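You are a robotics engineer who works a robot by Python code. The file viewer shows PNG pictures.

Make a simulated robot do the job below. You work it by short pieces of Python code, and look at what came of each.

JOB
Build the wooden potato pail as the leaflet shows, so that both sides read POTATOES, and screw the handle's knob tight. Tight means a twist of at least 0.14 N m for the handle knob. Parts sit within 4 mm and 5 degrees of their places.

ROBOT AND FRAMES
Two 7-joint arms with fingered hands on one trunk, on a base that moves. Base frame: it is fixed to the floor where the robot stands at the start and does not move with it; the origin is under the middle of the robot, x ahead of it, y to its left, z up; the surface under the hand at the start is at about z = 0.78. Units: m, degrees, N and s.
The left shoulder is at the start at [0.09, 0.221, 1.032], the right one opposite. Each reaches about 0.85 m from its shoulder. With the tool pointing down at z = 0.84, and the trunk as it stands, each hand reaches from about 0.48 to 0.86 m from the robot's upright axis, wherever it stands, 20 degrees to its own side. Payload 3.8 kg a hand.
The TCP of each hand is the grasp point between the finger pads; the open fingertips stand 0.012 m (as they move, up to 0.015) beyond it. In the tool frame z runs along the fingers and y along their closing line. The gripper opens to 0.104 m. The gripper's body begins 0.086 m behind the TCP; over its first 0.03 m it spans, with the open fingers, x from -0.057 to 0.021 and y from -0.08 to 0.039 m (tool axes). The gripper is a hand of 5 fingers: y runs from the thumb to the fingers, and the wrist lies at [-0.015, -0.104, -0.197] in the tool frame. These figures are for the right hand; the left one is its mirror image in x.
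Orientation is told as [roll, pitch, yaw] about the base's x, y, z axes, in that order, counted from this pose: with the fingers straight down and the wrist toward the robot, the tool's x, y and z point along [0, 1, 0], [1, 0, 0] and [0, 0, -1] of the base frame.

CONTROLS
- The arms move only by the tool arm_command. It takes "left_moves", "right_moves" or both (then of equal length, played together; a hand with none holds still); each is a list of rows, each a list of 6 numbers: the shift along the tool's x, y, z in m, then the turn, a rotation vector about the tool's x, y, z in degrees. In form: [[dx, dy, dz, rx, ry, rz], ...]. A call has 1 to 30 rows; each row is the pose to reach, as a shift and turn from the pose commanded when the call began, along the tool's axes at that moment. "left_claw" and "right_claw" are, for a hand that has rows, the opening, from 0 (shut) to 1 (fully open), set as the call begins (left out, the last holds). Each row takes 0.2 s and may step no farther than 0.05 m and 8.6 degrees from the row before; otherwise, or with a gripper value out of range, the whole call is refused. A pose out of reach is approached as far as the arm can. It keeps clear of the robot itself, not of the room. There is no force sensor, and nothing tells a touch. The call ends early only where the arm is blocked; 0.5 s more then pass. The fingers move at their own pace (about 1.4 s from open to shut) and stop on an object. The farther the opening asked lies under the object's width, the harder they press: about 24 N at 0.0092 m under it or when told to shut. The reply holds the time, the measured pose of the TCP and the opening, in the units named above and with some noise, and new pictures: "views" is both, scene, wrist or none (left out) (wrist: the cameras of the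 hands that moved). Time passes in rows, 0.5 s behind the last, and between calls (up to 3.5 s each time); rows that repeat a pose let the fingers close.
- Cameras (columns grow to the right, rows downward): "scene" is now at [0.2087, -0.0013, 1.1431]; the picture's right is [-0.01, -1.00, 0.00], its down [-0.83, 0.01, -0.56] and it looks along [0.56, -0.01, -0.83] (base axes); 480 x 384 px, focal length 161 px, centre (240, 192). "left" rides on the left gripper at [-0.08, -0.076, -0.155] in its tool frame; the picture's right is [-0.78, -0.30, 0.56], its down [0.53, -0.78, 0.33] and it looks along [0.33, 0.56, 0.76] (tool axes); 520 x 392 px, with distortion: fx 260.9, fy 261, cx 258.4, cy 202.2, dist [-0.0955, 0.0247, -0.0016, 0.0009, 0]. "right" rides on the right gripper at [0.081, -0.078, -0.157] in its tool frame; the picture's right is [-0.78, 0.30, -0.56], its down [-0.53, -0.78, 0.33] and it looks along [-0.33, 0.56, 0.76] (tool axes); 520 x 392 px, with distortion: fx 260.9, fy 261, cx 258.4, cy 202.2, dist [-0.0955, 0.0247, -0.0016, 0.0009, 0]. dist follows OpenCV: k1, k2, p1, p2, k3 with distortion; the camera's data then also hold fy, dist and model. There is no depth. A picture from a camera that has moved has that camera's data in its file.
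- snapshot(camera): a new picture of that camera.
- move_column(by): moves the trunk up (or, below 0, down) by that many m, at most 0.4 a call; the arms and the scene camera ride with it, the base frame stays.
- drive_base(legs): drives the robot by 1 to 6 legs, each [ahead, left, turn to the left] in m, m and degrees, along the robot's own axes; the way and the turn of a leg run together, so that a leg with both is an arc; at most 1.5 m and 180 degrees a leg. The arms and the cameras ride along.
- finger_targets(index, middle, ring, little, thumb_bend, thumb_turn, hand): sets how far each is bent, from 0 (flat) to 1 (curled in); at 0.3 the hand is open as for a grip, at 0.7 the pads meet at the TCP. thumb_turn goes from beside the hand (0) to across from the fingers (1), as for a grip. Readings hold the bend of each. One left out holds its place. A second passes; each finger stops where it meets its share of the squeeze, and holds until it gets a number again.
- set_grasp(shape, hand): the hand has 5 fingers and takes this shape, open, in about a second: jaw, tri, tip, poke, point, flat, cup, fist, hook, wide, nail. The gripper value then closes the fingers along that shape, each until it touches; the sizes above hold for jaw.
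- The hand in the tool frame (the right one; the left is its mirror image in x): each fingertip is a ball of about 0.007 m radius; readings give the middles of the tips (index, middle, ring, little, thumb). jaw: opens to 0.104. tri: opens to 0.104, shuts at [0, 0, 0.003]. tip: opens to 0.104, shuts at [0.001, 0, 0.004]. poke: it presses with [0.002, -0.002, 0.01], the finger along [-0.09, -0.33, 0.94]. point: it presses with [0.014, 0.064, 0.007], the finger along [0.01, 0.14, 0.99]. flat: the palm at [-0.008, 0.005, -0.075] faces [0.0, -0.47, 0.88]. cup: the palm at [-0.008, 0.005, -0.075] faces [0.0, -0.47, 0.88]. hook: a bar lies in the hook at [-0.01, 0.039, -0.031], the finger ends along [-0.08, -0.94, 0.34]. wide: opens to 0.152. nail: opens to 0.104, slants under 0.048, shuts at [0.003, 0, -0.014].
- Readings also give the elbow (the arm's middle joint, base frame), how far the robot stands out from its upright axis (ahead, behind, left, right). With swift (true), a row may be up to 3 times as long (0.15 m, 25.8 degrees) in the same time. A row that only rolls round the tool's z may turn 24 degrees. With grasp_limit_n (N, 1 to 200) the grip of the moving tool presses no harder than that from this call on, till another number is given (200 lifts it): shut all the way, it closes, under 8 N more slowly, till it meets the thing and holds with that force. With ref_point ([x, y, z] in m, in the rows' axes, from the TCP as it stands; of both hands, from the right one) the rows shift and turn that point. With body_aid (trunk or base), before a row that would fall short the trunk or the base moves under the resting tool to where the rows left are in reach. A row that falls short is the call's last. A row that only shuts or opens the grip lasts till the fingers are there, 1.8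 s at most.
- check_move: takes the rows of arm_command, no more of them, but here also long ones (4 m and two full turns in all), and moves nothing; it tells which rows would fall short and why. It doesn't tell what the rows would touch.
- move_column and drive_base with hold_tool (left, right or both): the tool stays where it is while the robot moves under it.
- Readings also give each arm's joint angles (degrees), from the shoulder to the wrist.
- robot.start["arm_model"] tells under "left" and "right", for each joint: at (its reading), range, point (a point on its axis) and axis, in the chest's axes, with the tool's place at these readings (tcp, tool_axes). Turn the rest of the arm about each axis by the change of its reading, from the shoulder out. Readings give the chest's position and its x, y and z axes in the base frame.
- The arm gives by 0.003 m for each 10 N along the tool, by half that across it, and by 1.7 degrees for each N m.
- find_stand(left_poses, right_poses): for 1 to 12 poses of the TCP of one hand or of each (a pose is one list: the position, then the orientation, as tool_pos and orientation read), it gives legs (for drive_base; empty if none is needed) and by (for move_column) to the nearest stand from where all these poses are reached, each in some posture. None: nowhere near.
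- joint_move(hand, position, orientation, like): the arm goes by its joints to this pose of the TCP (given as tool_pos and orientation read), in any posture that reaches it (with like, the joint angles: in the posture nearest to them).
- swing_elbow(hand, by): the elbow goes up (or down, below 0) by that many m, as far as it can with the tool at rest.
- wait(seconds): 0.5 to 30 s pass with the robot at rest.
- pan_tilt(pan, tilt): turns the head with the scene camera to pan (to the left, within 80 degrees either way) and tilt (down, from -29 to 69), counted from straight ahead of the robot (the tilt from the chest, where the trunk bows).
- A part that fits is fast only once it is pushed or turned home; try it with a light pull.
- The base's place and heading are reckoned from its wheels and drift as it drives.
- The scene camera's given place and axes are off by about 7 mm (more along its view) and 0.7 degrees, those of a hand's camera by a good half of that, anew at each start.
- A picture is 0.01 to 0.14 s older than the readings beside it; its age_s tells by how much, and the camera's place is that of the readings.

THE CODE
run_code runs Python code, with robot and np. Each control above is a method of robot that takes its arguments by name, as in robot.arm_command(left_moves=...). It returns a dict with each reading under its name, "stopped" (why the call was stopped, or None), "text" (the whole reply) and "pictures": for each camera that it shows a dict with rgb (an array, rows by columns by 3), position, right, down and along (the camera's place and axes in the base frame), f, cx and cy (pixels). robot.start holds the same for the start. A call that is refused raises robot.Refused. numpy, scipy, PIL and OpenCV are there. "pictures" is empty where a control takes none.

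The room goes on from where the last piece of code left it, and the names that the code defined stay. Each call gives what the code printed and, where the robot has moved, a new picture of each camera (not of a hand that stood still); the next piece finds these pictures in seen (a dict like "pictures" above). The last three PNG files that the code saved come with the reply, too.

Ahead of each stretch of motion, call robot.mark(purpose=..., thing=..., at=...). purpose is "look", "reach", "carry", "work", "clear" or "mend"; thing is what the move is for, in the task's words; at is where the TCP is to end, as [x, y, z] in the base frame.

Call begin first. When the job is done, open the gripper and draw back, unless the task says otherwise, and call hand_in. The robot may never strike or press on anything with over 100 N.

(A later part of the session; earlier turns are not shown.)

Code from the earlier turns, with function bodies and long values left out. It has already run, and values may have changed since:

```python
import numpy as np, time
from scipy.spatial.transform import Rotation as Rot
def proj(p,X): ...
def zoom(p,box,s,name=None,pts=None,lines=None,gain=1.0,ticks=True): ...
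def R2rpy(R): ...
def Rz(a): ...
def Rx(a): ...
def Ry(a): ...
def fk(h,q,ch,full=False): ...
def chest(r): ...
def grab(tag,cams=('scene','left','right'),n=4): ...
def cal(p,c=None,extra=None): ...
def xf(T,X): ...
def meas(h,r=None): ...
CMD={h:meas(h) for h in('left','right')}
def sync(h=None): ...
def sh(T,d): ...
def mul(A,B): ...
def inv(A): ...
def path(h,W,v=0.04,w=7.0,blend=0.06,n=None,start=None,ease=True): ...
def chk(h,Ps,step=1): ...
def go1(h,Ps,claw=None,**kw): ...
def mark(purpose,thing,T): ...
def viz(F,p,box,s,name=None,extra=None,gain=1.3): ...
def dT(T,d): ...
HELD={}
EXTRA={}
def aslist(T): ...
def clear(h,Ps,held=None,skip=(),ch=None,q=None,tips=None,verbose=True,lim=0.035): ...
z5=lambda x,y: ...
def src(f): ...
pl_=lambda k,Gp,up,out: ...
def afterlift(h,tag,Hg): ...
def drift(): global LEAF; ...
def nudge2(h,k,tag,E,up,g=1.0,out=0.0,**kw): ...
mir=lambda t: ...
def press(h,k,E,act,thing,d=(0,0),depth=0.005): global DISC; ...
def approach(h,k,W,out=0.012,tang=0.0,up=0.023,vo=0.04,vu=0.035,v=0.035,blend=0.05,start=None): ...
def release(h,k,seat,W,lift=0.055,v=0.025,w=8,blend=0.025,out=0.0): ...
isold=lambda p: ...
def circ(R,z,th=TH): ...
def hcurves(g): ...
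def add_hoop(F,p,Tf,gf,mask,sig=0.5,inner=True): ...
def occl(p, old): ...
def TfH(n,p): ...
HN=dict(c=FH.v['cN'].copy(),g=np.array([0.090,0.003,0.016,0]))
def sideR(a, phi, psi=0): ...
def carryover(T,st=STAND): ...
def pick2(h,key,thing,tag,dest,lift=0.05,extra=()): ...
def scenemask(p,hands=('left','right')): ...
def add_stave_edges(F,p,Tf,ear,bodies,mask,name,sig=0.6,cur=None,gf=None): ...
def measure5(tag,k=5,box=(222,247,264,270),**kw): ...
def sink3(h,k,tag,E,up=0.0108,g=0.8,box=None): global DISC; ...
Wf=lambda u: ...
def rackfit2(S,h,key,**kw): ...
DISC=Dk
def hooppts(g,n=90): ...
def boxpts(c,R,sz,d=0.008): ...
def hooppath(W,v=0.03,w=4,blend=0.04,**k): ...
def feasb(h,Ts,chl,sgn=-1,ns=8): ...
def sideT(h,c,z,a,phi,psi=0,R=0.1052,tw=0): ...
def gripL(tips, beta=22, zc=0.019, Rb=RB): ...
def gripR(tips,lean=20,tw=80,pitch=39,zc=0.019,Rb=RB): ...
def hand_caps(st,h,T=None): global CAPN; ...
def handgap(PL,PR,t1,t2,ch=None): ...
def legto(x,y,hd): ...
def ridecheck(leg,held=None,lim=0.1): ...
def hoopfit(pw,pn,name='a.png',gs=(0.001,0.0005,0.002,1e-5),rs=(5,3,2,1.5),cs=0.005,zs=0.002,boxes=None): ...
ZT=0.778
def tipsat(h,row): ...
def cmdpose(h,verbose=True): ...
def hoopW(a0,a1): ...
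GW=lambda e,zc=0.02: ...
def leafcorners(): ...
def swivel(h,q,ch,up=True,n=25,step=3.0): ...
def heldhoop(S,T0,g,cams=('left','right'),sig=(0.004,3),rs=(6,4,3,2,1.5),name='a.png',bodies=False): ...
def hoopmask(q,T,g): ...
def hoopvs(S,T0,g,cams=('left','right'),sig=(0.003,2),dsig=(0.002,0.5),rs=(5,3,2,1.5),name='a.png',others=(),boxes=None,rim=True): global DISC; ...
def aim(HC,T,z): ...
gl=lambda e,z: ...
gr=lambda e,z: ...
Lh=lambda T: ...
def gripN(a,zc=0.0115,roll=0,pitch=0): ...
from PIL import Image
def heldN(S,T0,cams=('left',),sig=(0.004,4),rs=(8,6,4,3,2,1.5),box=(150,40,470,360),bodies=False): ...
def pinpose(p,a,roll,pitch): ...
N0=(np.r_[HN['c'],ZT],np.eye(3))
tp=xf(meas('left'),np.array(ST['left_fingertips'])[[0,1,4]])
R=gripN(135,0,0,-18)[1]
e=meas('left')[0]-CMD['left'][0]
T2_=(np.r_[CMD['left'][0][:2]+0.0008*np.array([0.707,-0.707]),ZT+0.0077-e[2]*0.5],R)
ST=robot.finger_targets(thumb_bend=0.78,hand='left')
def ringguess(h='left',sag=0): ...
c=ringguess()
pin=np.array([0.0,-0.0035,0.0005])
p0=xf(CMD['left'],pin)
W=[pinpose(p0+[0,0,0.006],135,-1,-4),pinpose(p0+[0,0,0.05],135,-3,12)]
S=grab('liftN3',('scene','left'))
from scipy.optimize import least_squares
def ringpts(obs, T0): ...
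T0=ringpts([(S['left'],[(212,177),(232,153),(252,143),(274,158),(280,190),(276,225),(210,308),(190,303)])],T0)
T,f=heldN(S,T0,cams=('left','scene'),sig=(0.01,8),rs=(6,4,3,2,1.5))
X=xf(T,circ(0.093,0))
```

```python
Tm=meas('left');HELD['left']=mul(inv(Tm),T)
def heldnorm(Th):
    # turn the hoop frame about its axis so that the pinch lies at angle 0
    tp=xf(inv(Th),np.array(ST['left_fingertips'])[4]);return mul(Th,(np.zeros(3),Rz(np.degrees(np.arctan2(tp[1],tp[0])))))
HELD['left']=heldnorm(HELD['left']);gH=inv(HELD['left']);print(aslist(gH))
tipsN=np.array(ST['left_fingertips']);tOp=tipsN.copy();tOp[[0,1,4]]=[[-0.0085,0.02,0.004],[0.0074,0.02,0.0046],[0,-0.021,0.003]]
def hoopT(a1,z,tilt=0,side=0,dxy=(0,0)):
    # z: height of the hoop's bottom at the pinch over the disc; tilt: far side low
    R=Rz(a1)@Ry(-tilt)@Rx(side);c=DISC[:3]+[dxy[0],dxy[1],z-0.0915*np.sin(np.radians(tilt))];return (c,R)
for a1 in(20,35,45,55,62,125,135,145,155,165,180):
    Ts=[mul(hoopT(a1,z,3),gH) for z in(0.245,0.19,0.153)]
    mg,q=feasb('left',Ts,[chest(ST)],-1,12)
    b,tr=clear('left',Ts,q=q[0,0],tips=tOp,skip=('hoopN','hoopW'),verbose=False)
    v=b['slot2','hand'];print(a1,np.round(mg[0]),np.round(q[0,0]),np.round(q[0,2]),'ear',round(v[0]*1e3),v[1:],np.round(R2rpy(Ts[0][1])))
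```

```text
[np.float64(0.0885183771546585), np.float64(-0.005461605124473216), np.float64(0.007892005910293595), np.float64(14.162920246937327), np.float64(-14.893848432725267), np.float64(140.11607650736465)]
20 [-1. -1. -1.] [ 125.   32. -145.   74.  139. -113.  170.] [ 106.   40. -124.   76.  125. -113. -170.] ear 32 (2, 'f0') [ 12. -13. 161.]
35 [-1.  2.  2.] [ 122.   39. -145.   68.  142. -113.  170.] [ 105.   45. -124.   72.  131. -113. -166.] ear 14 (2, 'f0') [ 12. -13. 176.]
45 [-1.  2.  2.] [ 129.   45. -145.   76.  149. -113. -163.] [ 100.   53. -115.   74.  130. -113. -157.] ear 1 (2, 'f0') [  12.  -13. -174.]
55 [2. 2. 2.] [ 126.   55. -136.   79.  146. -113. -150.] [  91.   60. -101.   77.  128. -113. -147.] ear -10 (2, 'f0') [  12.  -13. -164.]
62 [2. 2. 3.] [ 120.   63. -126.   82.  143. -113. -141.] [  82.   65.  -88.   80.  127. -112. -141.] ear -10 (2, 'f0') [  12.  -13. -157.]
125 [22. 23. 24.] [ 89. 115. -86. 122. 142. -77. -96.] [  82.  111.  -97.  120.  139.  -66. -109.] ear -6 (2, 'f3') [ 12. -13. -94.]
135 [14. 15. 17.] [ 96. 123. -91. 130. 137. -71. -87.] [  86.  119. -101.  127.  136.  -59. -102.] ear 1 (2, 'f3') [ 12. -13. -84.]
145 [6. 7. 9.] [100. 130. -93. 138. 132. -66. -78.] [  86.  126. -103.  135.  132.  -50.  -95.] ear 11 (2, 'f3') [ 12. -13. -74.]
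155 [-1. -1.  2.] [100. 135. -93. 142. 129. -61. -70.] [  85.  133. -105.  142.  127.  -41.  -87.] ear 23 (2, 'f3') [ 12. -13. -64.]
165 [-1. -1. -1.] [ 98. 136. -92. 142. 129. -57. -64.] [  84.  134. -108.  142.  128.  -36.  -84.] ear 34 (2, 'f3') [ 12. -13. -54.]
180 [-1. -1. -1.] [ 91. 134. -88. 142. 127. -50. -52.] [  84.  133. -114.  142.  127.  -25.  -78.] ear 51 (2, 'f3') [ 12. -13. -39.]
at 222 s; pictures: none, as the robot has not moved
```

```python
ch=chest(ST)
for bx in(0,-0.06,-0.10,-0.14):
  for a1 in(145,155,165):
    c_=(ch[0]+[bx,0,0],ch[1])
    Ts=[mul(hoopT(a1,z,3),gH) for z in(0.245,0.19,0.153)]
    mg,q=feasb('left',Ts,[c_],-1,12)
    print(bx,a1,np.round(mg[0]),np.round(q[0,0]),np.round(q[0,2]),np.round(fk('left',q[0,0],c_,True)[2][3],2))
print(np.degrees(np.arctan2(*(mul(Tm,HELD['left'])[1][[1,0],0]))))
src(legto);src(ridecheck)
```

```text
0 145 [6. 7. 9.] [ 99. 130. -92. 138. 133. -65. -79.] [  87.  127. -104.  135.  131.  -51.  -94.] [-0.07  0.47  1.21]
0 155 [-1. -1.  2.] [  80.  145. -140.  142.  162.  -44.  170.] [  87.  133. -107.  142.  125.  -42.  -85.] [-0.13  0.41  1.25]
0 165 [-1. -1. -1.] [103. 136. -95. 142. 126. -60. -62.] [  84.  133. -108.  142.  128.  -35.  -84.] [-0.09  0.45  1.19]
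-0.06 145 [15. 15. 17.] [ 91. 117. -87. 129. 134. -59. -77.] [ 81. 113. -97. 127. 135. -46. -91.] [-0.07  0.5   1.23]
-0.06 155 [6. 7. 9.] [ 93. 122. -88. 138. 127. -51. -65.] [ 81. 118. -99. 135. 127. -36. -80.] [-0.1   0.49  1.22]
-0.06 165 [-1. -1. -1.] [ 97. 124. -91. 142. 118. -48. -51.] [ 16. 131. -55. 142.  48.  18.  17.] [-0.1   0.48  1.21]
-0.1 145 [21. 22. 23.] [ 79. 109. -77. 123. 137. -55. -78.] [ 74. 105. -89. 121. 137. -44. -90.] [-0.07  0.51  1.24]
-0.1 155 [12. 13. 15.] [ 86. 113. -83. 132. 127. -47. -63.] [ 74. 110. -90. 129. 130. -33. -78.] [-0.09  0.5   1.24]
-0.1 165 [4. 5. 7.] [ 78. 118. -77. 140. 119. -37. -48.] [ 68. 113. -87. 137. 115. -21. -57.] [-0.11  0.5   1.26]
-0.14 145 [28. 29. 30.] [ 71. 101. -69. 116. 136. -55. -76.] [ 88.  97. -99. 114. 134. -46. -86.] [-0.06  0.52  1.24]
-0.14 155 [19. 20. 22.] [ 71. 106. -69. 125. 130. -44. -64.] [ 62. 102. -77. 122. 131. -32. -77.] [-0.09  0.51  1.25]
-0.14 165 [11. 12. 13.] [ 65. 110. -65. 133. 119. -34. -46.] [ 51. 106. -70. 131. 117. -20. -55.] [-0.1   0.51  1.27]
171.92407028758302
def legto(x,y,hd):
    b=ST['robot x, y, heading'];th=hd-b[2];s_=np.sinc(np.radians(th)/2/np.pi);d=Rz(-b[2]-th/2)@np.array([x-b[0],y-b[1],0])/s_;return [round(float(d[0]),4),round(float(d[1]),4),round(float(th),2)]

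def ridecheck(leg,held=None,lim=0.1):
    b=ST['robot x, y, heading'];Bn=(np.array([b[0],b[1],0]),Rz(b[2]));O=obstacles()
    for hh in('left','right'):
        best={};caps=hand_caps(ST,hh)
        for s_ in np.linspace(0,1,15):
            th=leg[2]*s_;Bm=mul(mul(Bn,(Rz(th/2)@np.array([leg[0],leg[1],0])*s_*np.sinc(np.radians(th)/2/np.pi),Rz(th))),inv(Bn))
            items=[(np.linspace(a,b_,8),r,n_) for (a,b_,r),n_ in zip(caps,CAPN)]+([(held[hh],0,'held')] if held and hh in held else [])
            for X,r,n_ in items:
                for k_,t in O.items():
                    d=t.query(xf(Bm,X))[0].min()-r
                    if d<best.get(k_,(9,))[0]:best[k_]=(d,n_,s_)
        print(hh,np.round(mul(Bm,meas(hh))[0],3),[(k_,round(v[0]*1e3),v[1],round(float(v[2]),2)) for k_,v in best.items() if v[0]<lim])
at 222 s; pictures: none, as the robot has not moved
```

```python
CMD['left']=cmdpose('left')
EXTRA.pop('hoopN',None)
H0=mul(CMD['left'],HELD['left']);A1=151
Hend=hoopT(A1,0.255,2,dxy=(0.12,0))
Hm=(np.array([0.70,0.32,0.93]),hoopT(166,0,4)[1]);Hm2=(np.array([0.59,0.285,1.045]),hoopT(157,0,2)[1])
HP=hooppath([H0,Hm,Hm2,Hend],v=0.03,w=4,blend=0.07);P=[mul(H,gH) for H in HP]
b,tr=clear('left',P,held=hooppts(HN['g']),lim=0.07)
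print(chk('left',P)[:300])
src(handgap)
print([np.round(q) for q,e in tr[::4]])
```

```text
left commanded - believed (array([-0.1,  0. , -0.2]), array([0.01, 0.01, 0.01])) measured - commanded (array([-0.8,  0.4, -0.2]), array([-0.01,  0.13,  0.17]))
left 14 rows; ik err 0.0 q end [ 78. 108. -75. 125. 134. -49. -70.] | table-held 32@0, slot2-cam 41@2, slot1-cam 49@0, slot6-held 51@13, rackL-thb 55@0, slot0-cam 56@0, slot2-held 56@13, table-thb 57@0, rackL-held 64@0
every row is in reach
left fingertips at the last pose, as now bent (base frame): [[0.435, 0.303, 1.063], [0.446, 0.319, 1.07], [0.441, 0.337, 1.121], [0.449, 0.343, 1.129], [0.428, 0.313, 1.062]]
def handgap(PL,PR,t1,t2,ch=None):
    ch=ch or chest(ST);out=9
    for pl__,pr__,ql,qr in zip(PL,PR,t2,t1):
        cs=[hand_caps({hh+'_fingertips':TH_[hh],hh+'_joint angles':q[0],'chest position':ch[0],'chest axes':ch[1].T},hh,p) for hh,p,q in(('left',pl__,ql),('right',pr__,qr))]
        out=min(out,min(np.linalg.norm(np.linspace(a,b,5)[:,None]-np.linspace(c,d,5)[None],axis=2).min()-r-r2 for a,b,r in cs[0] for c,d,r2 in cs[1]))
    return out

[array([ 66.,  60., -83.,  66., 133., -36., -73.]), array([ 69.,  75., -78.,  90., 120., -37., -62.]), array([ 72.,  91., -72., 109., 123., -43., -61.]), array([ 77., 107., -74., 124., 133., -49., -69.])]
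at 222 s; pictures: scene
```

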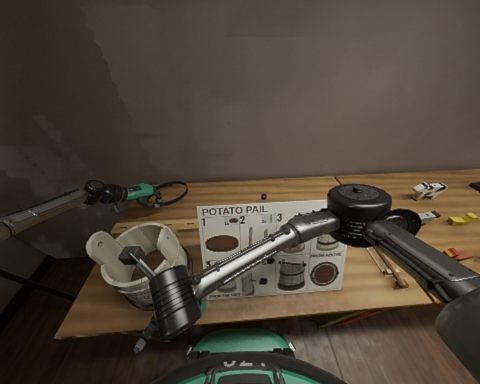

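```python
mark('carry','narrow hoop',mul(hoopT(A1,0.255,2),gH))
go1('left',P)
print(ST['left_fingertips'],ST['left_bend'],ST['left_elbow'])
S=grab('highN')
T,f=heldN(S,mul(meas('left'),HELD['left']),cams=('left','scene'),sig=(0.004,4),rs=(8,6,4,3,2,1.5),bodies=True)
print(np.round(xf(inv(T),xf(meas('left'),np.array(ST['left_fingertips'])[[0,1,4]])),4), T[1][:,2], np.degrees(np.arccos(T[1][2,2])))
X=xf(T,circ(0.093,0));print(X[X[:,2].argmin()])
ridecheck([-0.12,0,0],{'left':xf(T,hooppts(HN['g']))})
```

```text
t 225.1 stopped None base [0.0645, -0.0013, -0.3] chest [0.0541, 0.0029, 1.2207]
  left [0.4385, 0.3131, 1.0643] [12.6, -13.4, -68.6] open 0.0001 err mm [ 0.6 -0.6 -0.6] deg [-0.1  0.2 -0.1] q [87.1, 107.9, -82.0, 125.2, 130.7, -51.5, -67.5]
[[-0.0072, 0.0081, 0.0016], [0.0106, 0.0, -0.0026], [0.0249, -0.0069, -0.0556], [0.0356, -0.0089, -0.0612], [-0.0091, -0.0027, 0.0001]] [0.7, 0.74, 0.95, 0.96, 0.69, 0.98] [0.0367, 0.5099, 1.2299]
Traceback (most recent call last):
  File "code161", line 16, in heldhoop
    add_hoop(f,p,Tf,lambda v:g,(lambda m,q:lambda uv,X:m(uv)&(visible(q,X,bod,G) if bodies else True))(m,q),sig=0.5 if c!='scene' else 0.8)
    ~~~~~~~~^^^^^^^^^^^^^^^^^^^^^^^^^^^^^^^^^^^^^^^^^^^^^^^^^^^^^^^^^^^^^^^^^^^^^^^^^^^^^^^^^^^^^^^^^^^^^^^^^^^^^^^^^^^^^^^^^^^^^^^^^^^^^^^
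  File "code112", line 16, in add_hoop
    v_=vis[k]&(z>0.03)&(U[k]>6).all(1)&(U[k][:,0]<W_-6)&(U[k][:,1]<H_-6)&mask(U[k],xf(T,C[k]))
                                                                         ~~~~^^^^^^^^^^^^^^^^^
  File "code161", line 16, in <lambda>
    add_hoop(f,p,Tf,lambda v:g,(lambda m,q:lambda uv,X:m(uv)&(visible(q,X,bod,G) if bodies else True))(m,q),sig=0.5 if c!='scene' else 0.8)
                                                       ~^^^^
  File "code23", line 14, in m
    ok=~inpoly(HP[h],uv)
               ~~^^^
TypeError: list indices must be integers or slices, not str
at 225 s; pictures: scene, left
```

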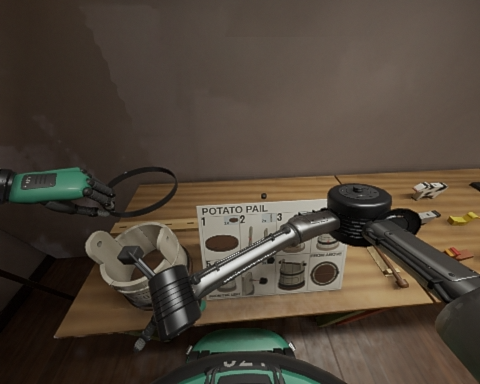

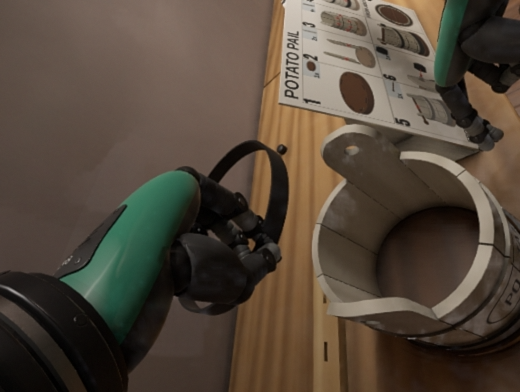

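```python
import linecache
L=linecache.cache['code23'][2];i=[j for j,l in enumerate(L) if l.startswith('HP')][0];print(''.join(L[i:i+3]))
try: exec(''.join(L[i:i+2]))
except Exception as e: print('x',e)
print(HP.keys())
T,f=heldN(S,mul(meas('left'),HELD['left']),cams=('left','scene'),sig=(0.004,4),rs=(8,6,4,3,2,1.5),bodies=True)
print(np.round(xf(inv(T),xf(meas('left'),np.array(ST['left_fingertips'])[[0,1,4]])),4), T[1][:,2], np.degrees(np.arccos(T[1][2,2])))
X=xf(T,circ(0.093,0));print(X[X[:,2].argmin()])
ridecheck([-0.12,0,0],{'left':xf(T,hooppts(HN['g']))})
viz(f,S['scene'],(70,150,200,240),9,'b.png');
```

```text
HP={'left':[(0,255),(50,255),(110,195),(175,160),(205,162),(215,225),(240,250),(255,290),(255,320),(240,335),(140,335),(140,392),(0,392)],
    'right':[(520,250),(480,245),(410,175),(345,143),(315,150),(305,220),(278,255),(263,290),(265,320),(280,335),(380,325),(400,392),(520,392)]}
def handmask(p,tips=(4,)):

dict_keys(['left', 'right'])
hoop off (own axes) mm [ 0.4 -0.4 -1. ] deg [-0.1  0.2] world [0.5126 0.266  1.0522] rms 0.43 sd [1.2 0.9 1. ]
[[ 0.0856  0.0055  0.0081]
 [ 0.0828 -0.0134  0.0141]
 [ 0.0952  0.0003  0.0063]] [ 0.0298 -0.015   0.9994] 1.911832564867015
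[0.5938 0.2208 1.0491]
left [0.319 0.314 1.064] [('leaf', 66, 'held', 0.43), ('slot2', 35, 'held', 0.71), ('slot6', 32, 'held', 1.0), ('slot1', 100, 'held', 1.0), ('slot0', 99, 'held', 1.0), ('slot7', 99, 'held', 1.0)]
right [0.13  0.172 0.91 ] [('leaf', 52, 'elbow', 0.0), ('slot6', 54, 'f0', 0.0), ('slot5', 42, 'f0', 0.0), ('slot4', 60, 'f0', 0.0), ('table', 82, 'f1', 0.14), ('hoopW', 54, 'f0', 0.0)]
at 225 s; pictures: a.png, b.png
```

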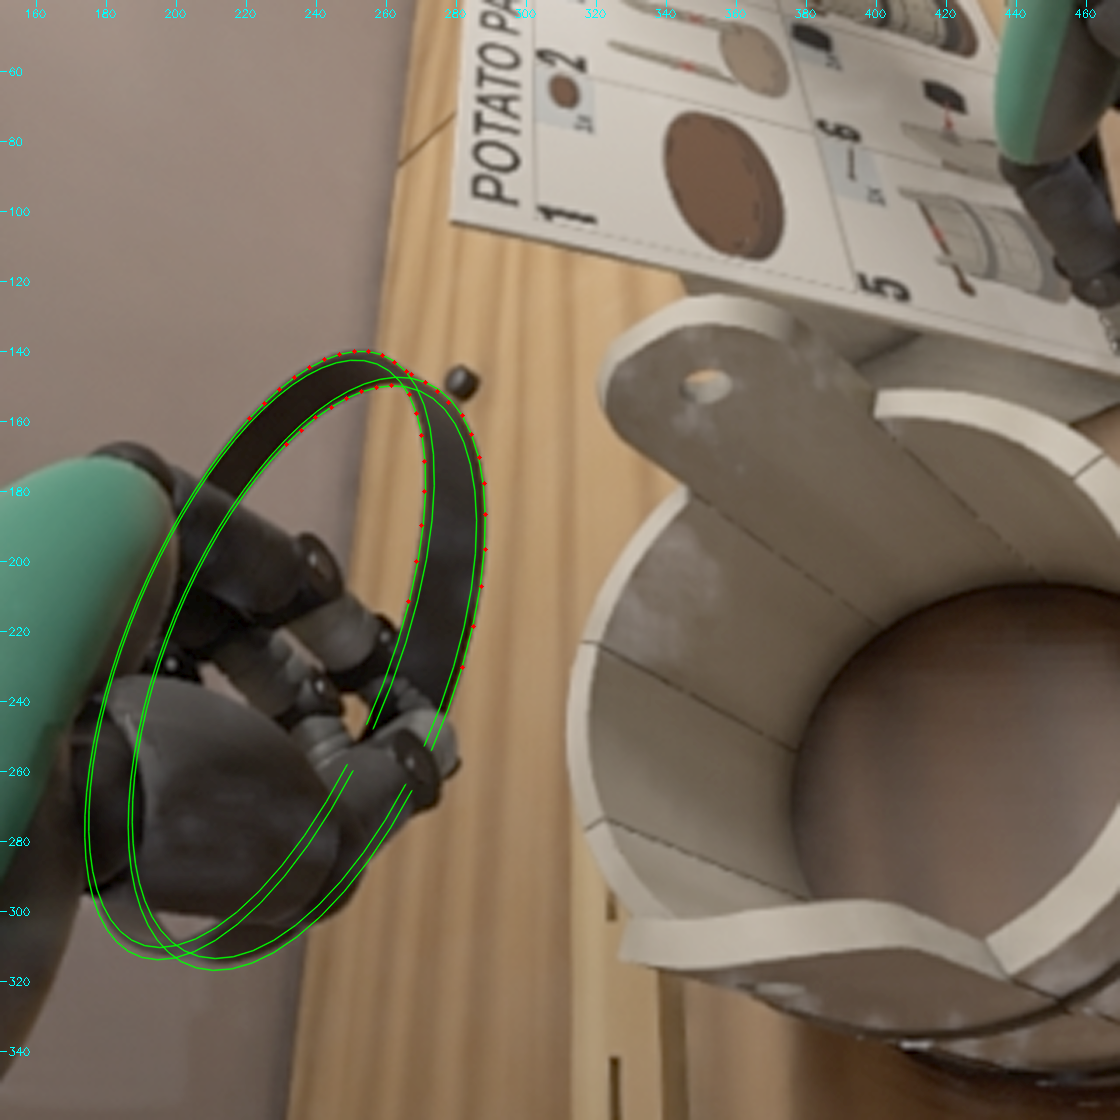

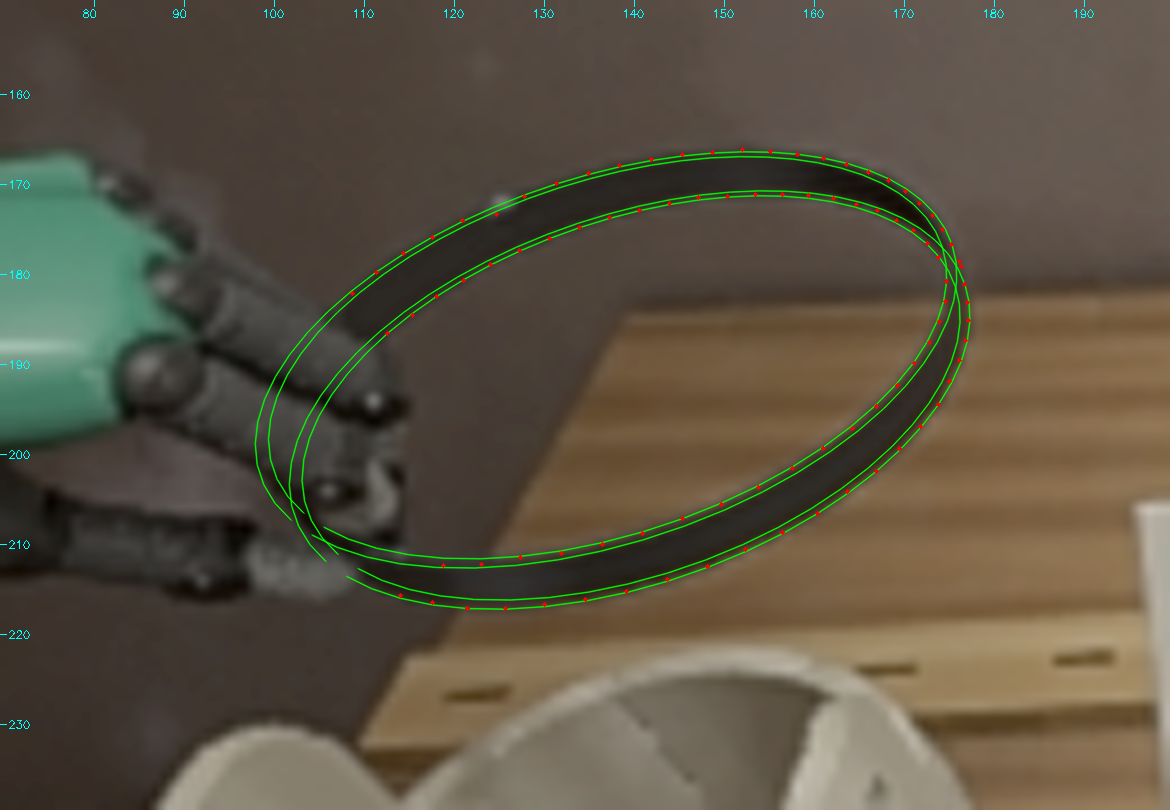

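```python
HELD['left']=heldnorm(mul(inv(meas('left')),T));gH=inv(HELD['left'])
ST=robot.drive_base(legs=[[-0.12,0,0]]);print(ST['stopped'],ST['t'],ST['robot x, y, heading'],ST['left_tool_pos'],ST['left_orientation'],ST['left_fingertips'])
sync()
S=grab('overN')
Image.fromarray(np.hstack([zoom(S[c],(0,0,520,392),1.9,gain=1.4) for c in('left','right')])).save('b.png')
T,f=hoopvs(S,mul(meas('left'),HELD['left']),HN['g'],cams=('left','right','scene'),sig=(0.003,2),dsig=(0.006,1),rs=(8,6,4,3,2,1.5),boxes={'left':(130,90,450,390),'scene':(70,150,210,290)})
```

```text
None 227.0 [-0.0577, 0.0047, -0.1] [0.3157, 0.3149, 1.0641] [12.7, -13.4, -68.5] [[-0.0072, 0.0081, 0.0016], [0.0106, 0.0, -0.0026], [0.0249, -0.0069, -0.0556], [0.0356, -0.0089, -0.0612], [-0.0091, -0.0027, 0.0001]]
hoop - base mm [ -0.4  -1.8 247.9] tilt x,y [0.7 1.8] | vs expected [-3.   0.1 -1.7] | disc moved [0.5 1.9 0.2] -0.26 rms 0.43 sd [0.9 0.8 0.5]
at 227 s; pictures: scene, right, left, b.png, a.png
```

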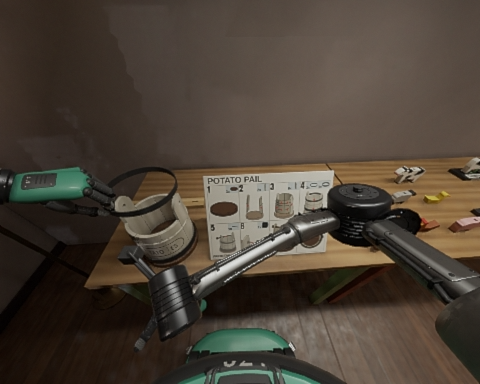

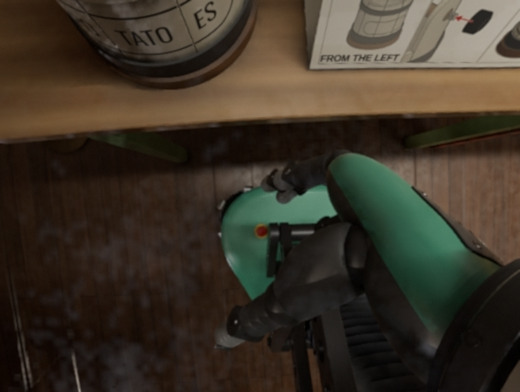

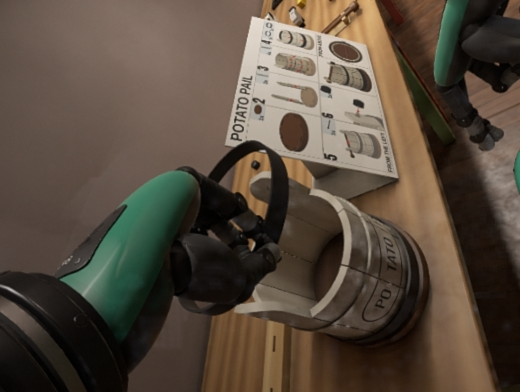

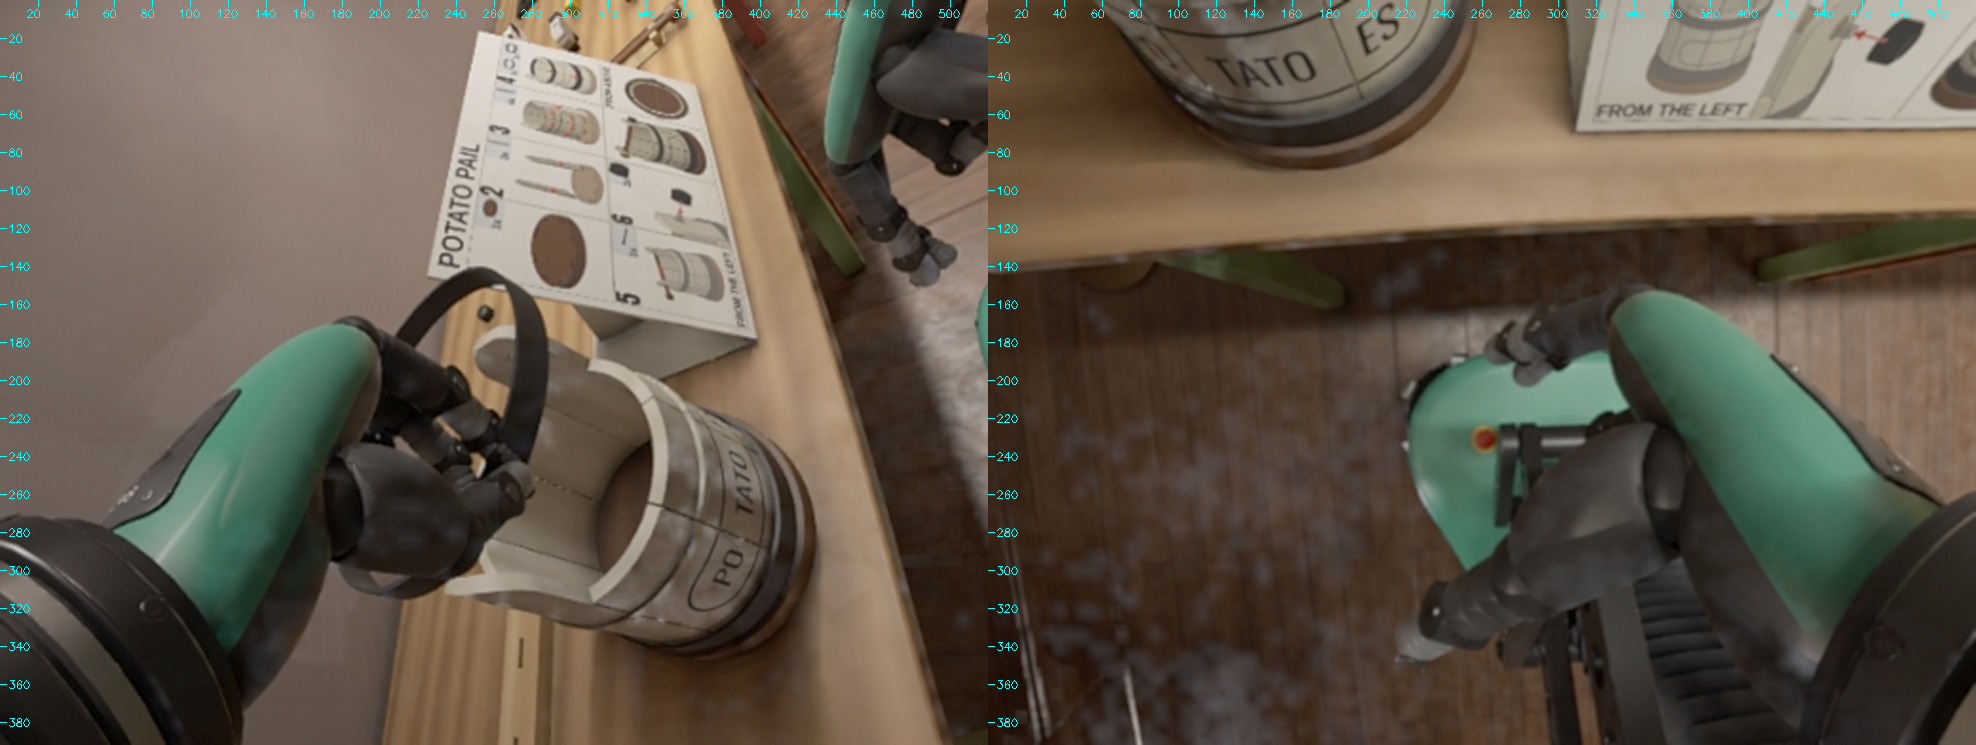

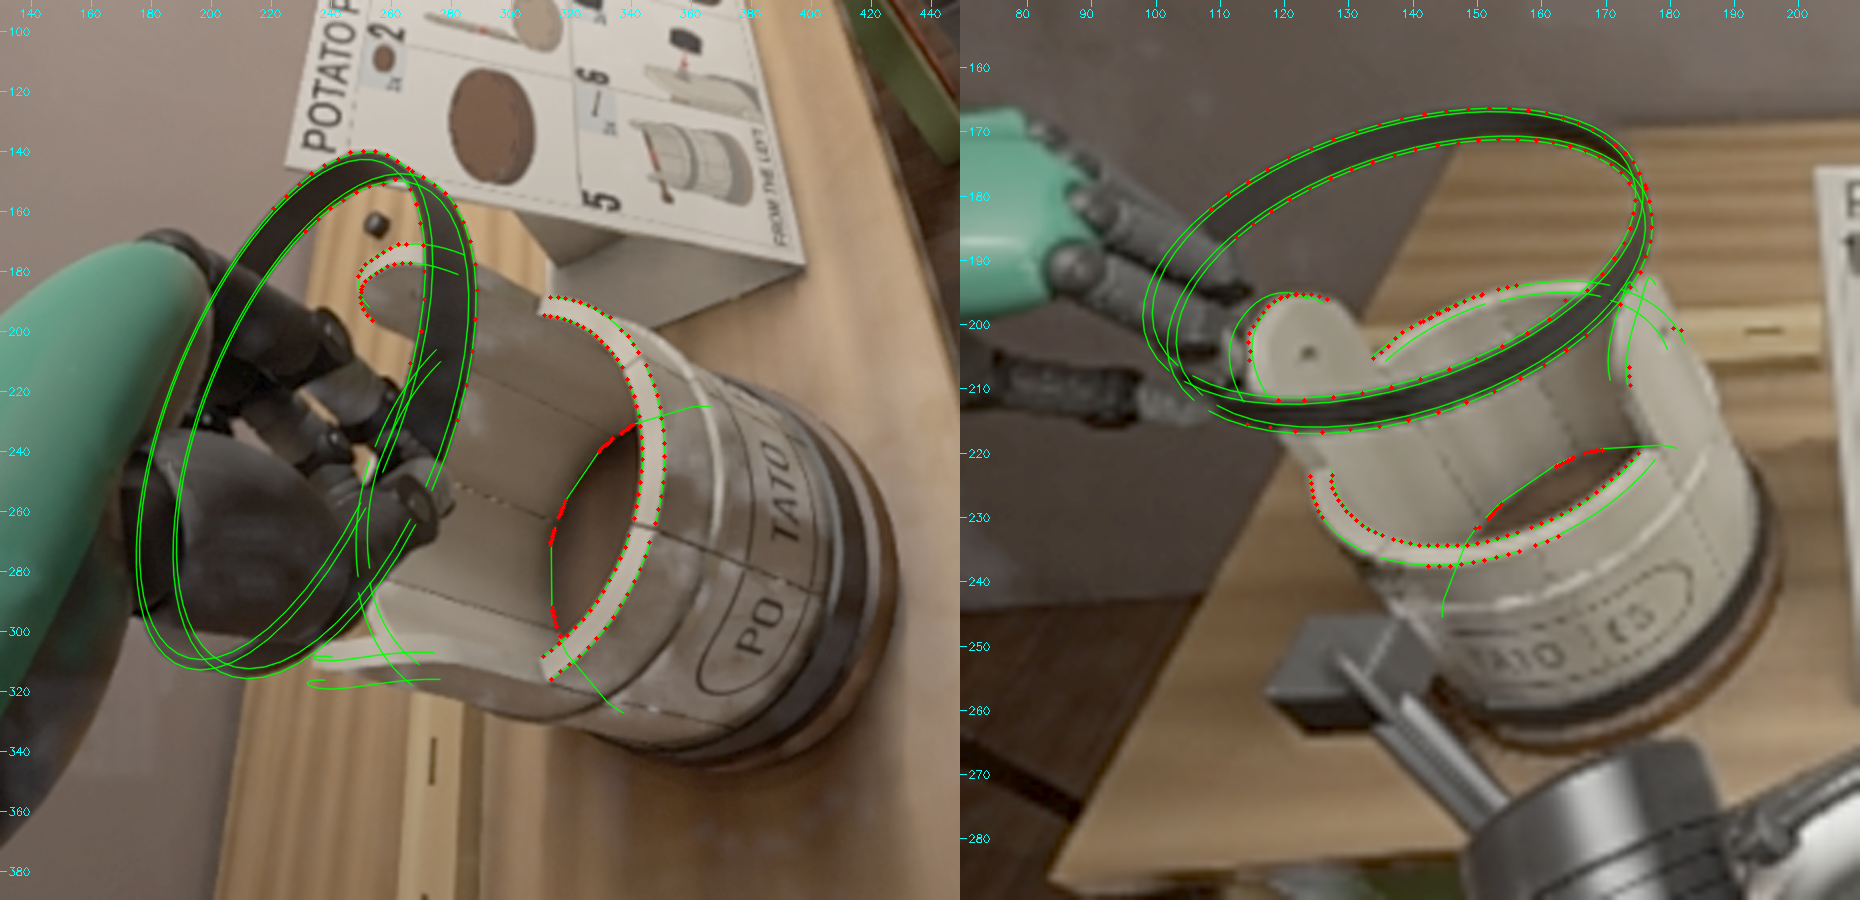

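```python
T_l,f_l=hoopvs(S,mul(meas('left'),HELD['left']),HN['g'],cams=('left',),sig=(0.002,1),dsig=(0.003,1),rs=(3,2,1.5),name=None)
D_l=DISC.copy()
CMD['left']=cmdpose('left')
HELD['left']=heldnorm(mul(inv(meas('left')),T_l));gH=inv(HELD['left'])
H0=mul(CMD['left'],HELD['left'])
Ps=[mul(H,gH) for H in hooppath([H0,hoopT(A1,0.235,2.5),hoopT(A1,0.172,3)],v=0.012,w=3,blend=0.01)]
b,tr=clear('left',Ps,held=hooppts(HN['g']),lim=0.03)
print(chk('left',Ps+[mul(hoopT(A1,0.149,3),gH)])[:200])
```

```text
hoop - base mm [ -3.    1.  250.3] tilt x,y [0.9 1.9] | vs expected [-0.3 -0.4  0.6] | disc moved [ 0.6 -1.   0. ] -0.27 rms 0.33 sd [1.5 0.9 1.1]
left commanded - believed (array([-0.1, -0.2,  1. ]), array([-0.04,  0.  ,  0.06])) measured - commanded (array([ 0.1,  0.2, -1. ]), array([ 0.04, -0.  , -0.06]))
left 10 rows; ik err 0.0 q end [ 84. 104. -94. 123. 129. -42. -77.] | slot6-held 5@9, slot2-held 5@9, slot7-held 15@9, slot0-held 15@9, slot1-held 17@9, slot5-held 19@9, slot3-thb 19@9, slot4-thb 22@9, slot4-held 22@9, slot3-held 23@9, slot2-f3 27@9
every row is in reach
left fingertips at the last pose, as now bent (base frame): [[0.316, 0.304, 0.958], [0.328, 0.319, 0.965], [0.324, 0.337, 1.016], [0.332, 0.343, 1.023], [0.31, 0.314, 0.957]]
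at 227 s; pictures: scene
```

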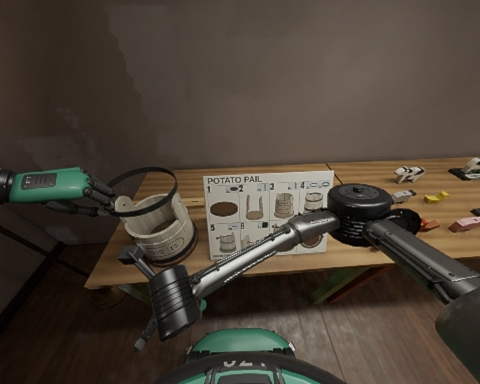

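```python
T_m=dT(T_l,np.array([-0.0014,0,-0.0008,0,0,0]))
HELD['left']=heldnorm(mul(inv(meas('left')),T_m));gH=inv(HELD['left']);H0=mul(CMD['left'],HELD['left'])
Ps=[mul(H,gH) for H in hooppath([H0,hoopT(A1,0.235,2.5),hoopT(A1,0.172,3)],v=0.012,w=3,blend=0.01)]
mark('carry','narrow hoop',mul(hoopT(A1,0.149,3),gH))
go1('left',Ps);print(ST['left_fingertips'],ST['left_bend'])
S=grab('lowN')
T,f=hoopvs(S,mul(meas('left'),HELD['left']),HN['g'],cams=('left',),sig=(0.002,1),dsig=(0.002,1),rs=(5,3,2,1.5),name=None)
Image.fromarray(np.hstack([viz(f,S['left'],(150,90,430,370),3.4,gain=1.6),zoom(S['scene'],(100,175,210,275),9.52,gain=1.4)[:952]])).save('a.png')
T3,f3=hoopvs(S,T,HN['g'],cams=('left','scene'),sig=(0.002,1),dsig=(0.002,1),rs=(3,2,1.5),name='b.png',boxes={'left':(150,90,430,370),'scene':(100,175,210,275)})
```

```text
t 229.8 stopped None base [-0.0575, 0.0047, -0.1] chest [-0.0675, 0.0038, 1.2214]
  left [0.3166, 0.3166, 0.9825] [12.4, -12.8, -68.9] open 0.0001 err mm [-1.5  1.5 -0.8] deg [-0.  -0.3  0. ] q [81.5, 105.2, -91.5, 123.0, 130.5, -42.0, -78.4]
[[-0.0072, 0.0081, 0.0016], [0.0106, 0.0, -0.0026], [0.0249, -0.0069, -0.0556], [0.0356, -0.0089, -0.0612], [-0.0091, -0.0027, 0.0001]] [0.7, 0.74, 0.95, 0.96, 0.69, 0.98]
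hoop - base mm [ -3.    2.8 166.7] tilt x,y [1.2 2.1] | vs expected [ 0.9 -0.2 -0.1] | disc moved [ 0.9 -0.6 -0. ] -0.38 rms 0.42 sd [1.5 0.9 1.2]
hoop - base mm [ -2.5   2.5 166.5] tilt x,y [1.2 1.9] | vs expected [-0.4  0.1 -0.2] | disc moved [-0.2 -0.  -0. ] -0.27 rms 0.38 sd [1.  0.8 0.7]
at 230 s; pictures: scene, left, a.png, b.png
```

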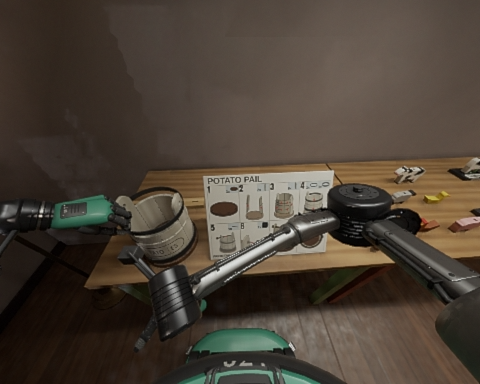

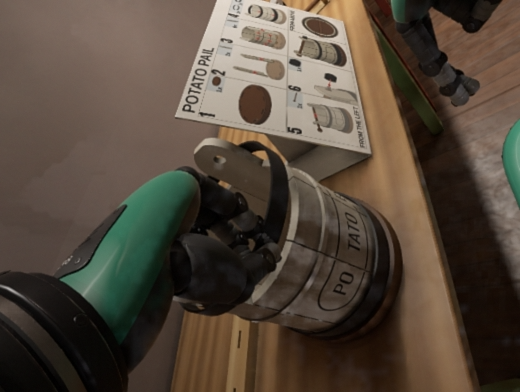

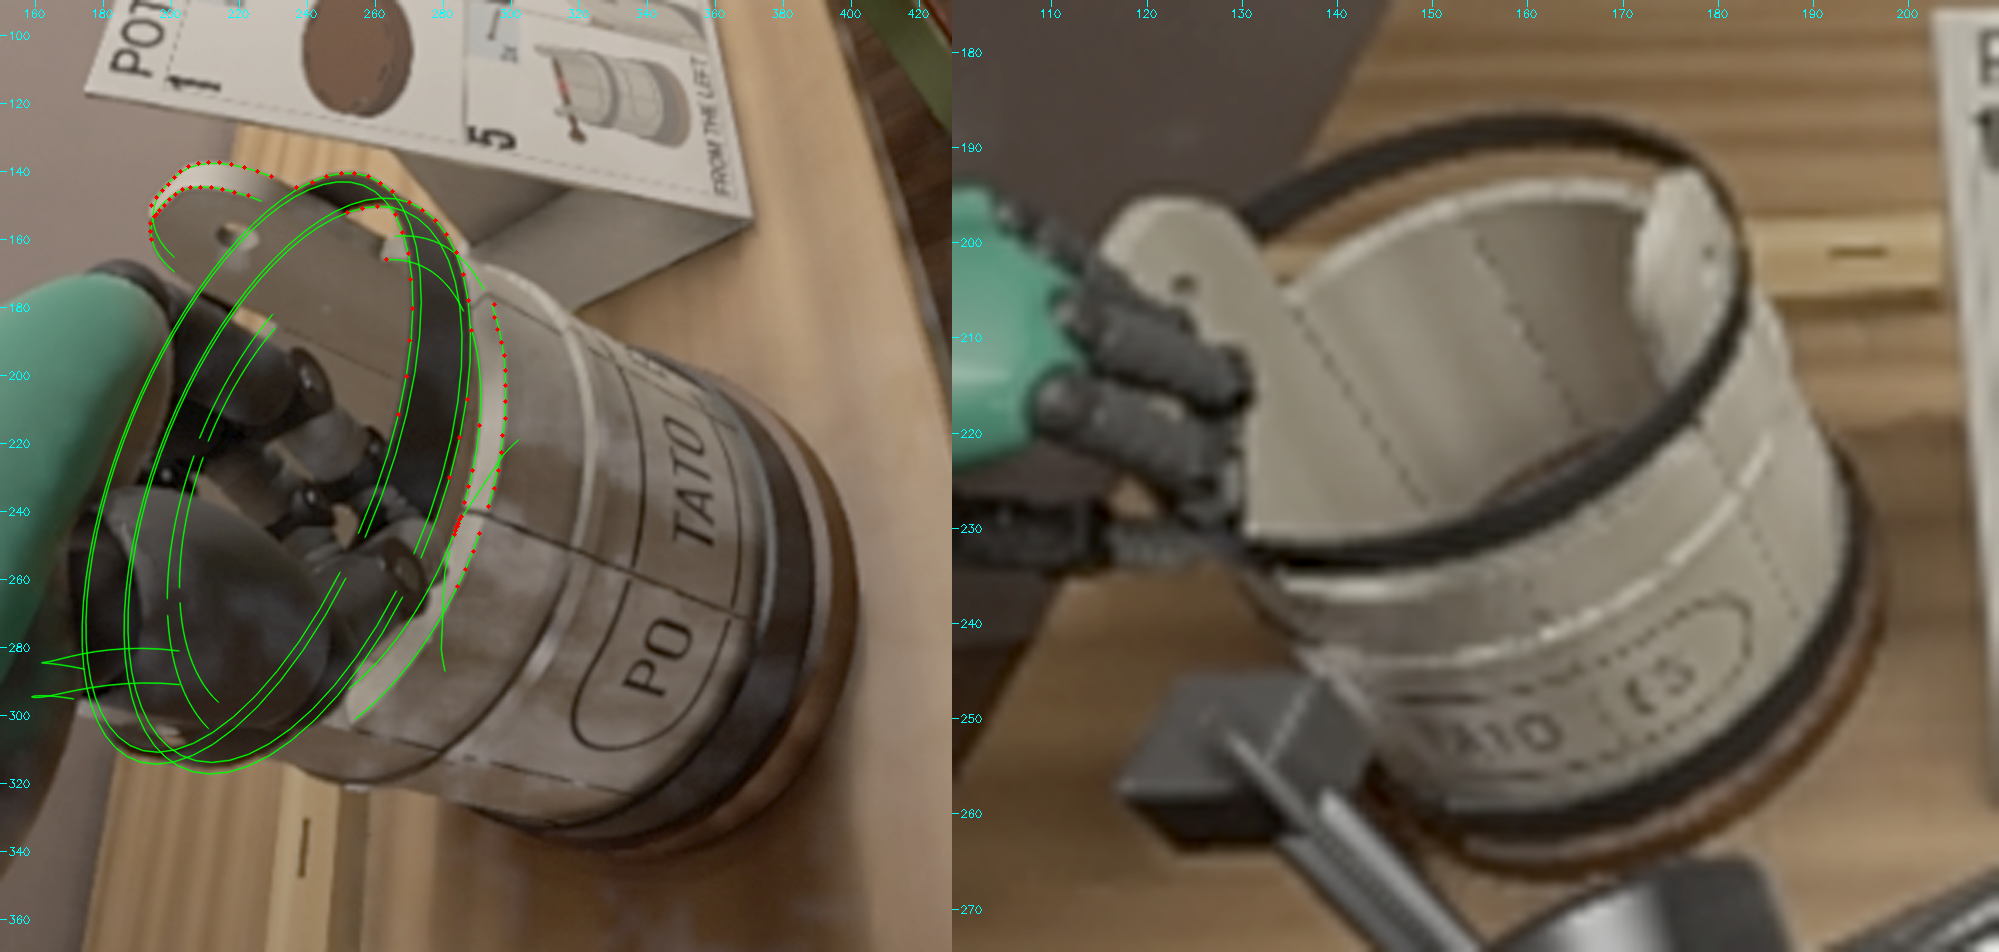

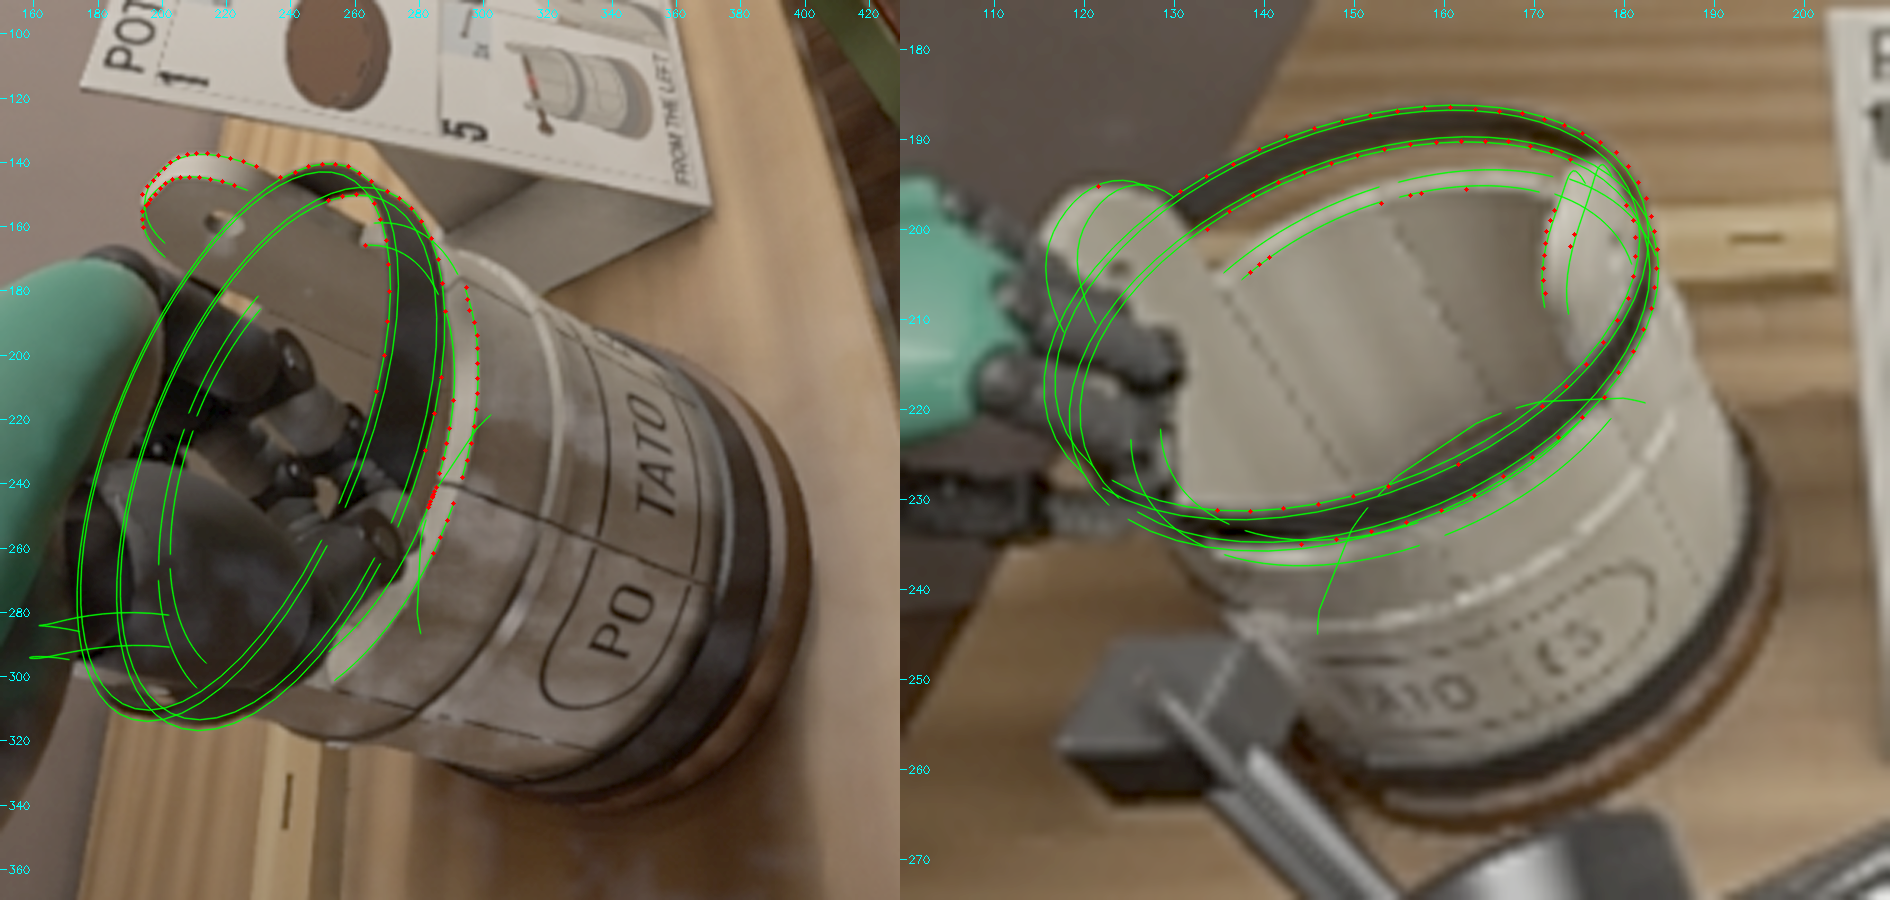

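```python
HELD['left']=heldnorm(mul(inv(meas('left')),T3));gH=inv(HELD['left'])
C0=CMD['left']
Ps=path('left',[sh(C0,[0.0021,-0.0021,-0.007]),sh(C0,[0.0021,-0.0021,-0.0225])],v=0.005,blend=0.004)
go1('left',Ps);print(ST['left_fingertips'],ST['left_bend'])
print(np.round(xf(meas('left'),np.array(ST['left_fingertips'])[[0,1,4]])-DISC[:3],4))
S=grab('low2N',('scene','left'))
T3,f3=hoopvs(S,mul(meas('left'),HELD['left']),HN['g'],cams=('left','scene'),sig=(0.002,1.5),dsig=(0.002,1),rs=(4,3,2,1.5),name='b.png',boxes={'left':(150,90,430,370),'scene':(100,175,210,275)})
Image.fromarray(np.hstack([zoom(S['left'],(150,90,430,370),3.4,gain=1.6),zoom(S['scene'],(100,175,210,275),9.52,gain=1.4)[:952]])).save('a.png')
```

```text
t 231.7 stopped None base [-0.0575, 0.0047, -0.1] chest [-0.0679, 0.0034, 1.2215]
  left [0.3196, 0.3121, 0.9631] [12.4, -12.8, -69.0] open 0.0001 err mm [-0.6 -0.9  2.3] deg [-0.  -0.3 -0.1] q [80.3, 103.5, -93.7, 122.0, 131.0, -39.2, -80.7]
[[-0.0044, 0.0092, 0.0024], [0.0096, 0.0009, -0.0012], [0.0249, -0.0069, -0.0556], [0.0356, -0.0089, -0.0612], [-0.0094, -0.0025, 0.0]] [0.7, 0.73, 0.95, 0.96, 0.7, 0.98]
[[-0.0746  0.0351  0.1596]
 [-0.066   0.0487  0.1641]
 [-0.0838  0.0441  0.1582]]
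hoop - base mm [  2.3  -0.1 142.6] tilt x,y [-0.1  4.3] | vs expected [ 0.2 -3.9 -4.3] | disc moved [-0.3  1.6  0.2] 1.18 rms 0.59 sd [1.1 0.8 0.8]
at 232 s; pictures: scene, left, b.png, a.png
```

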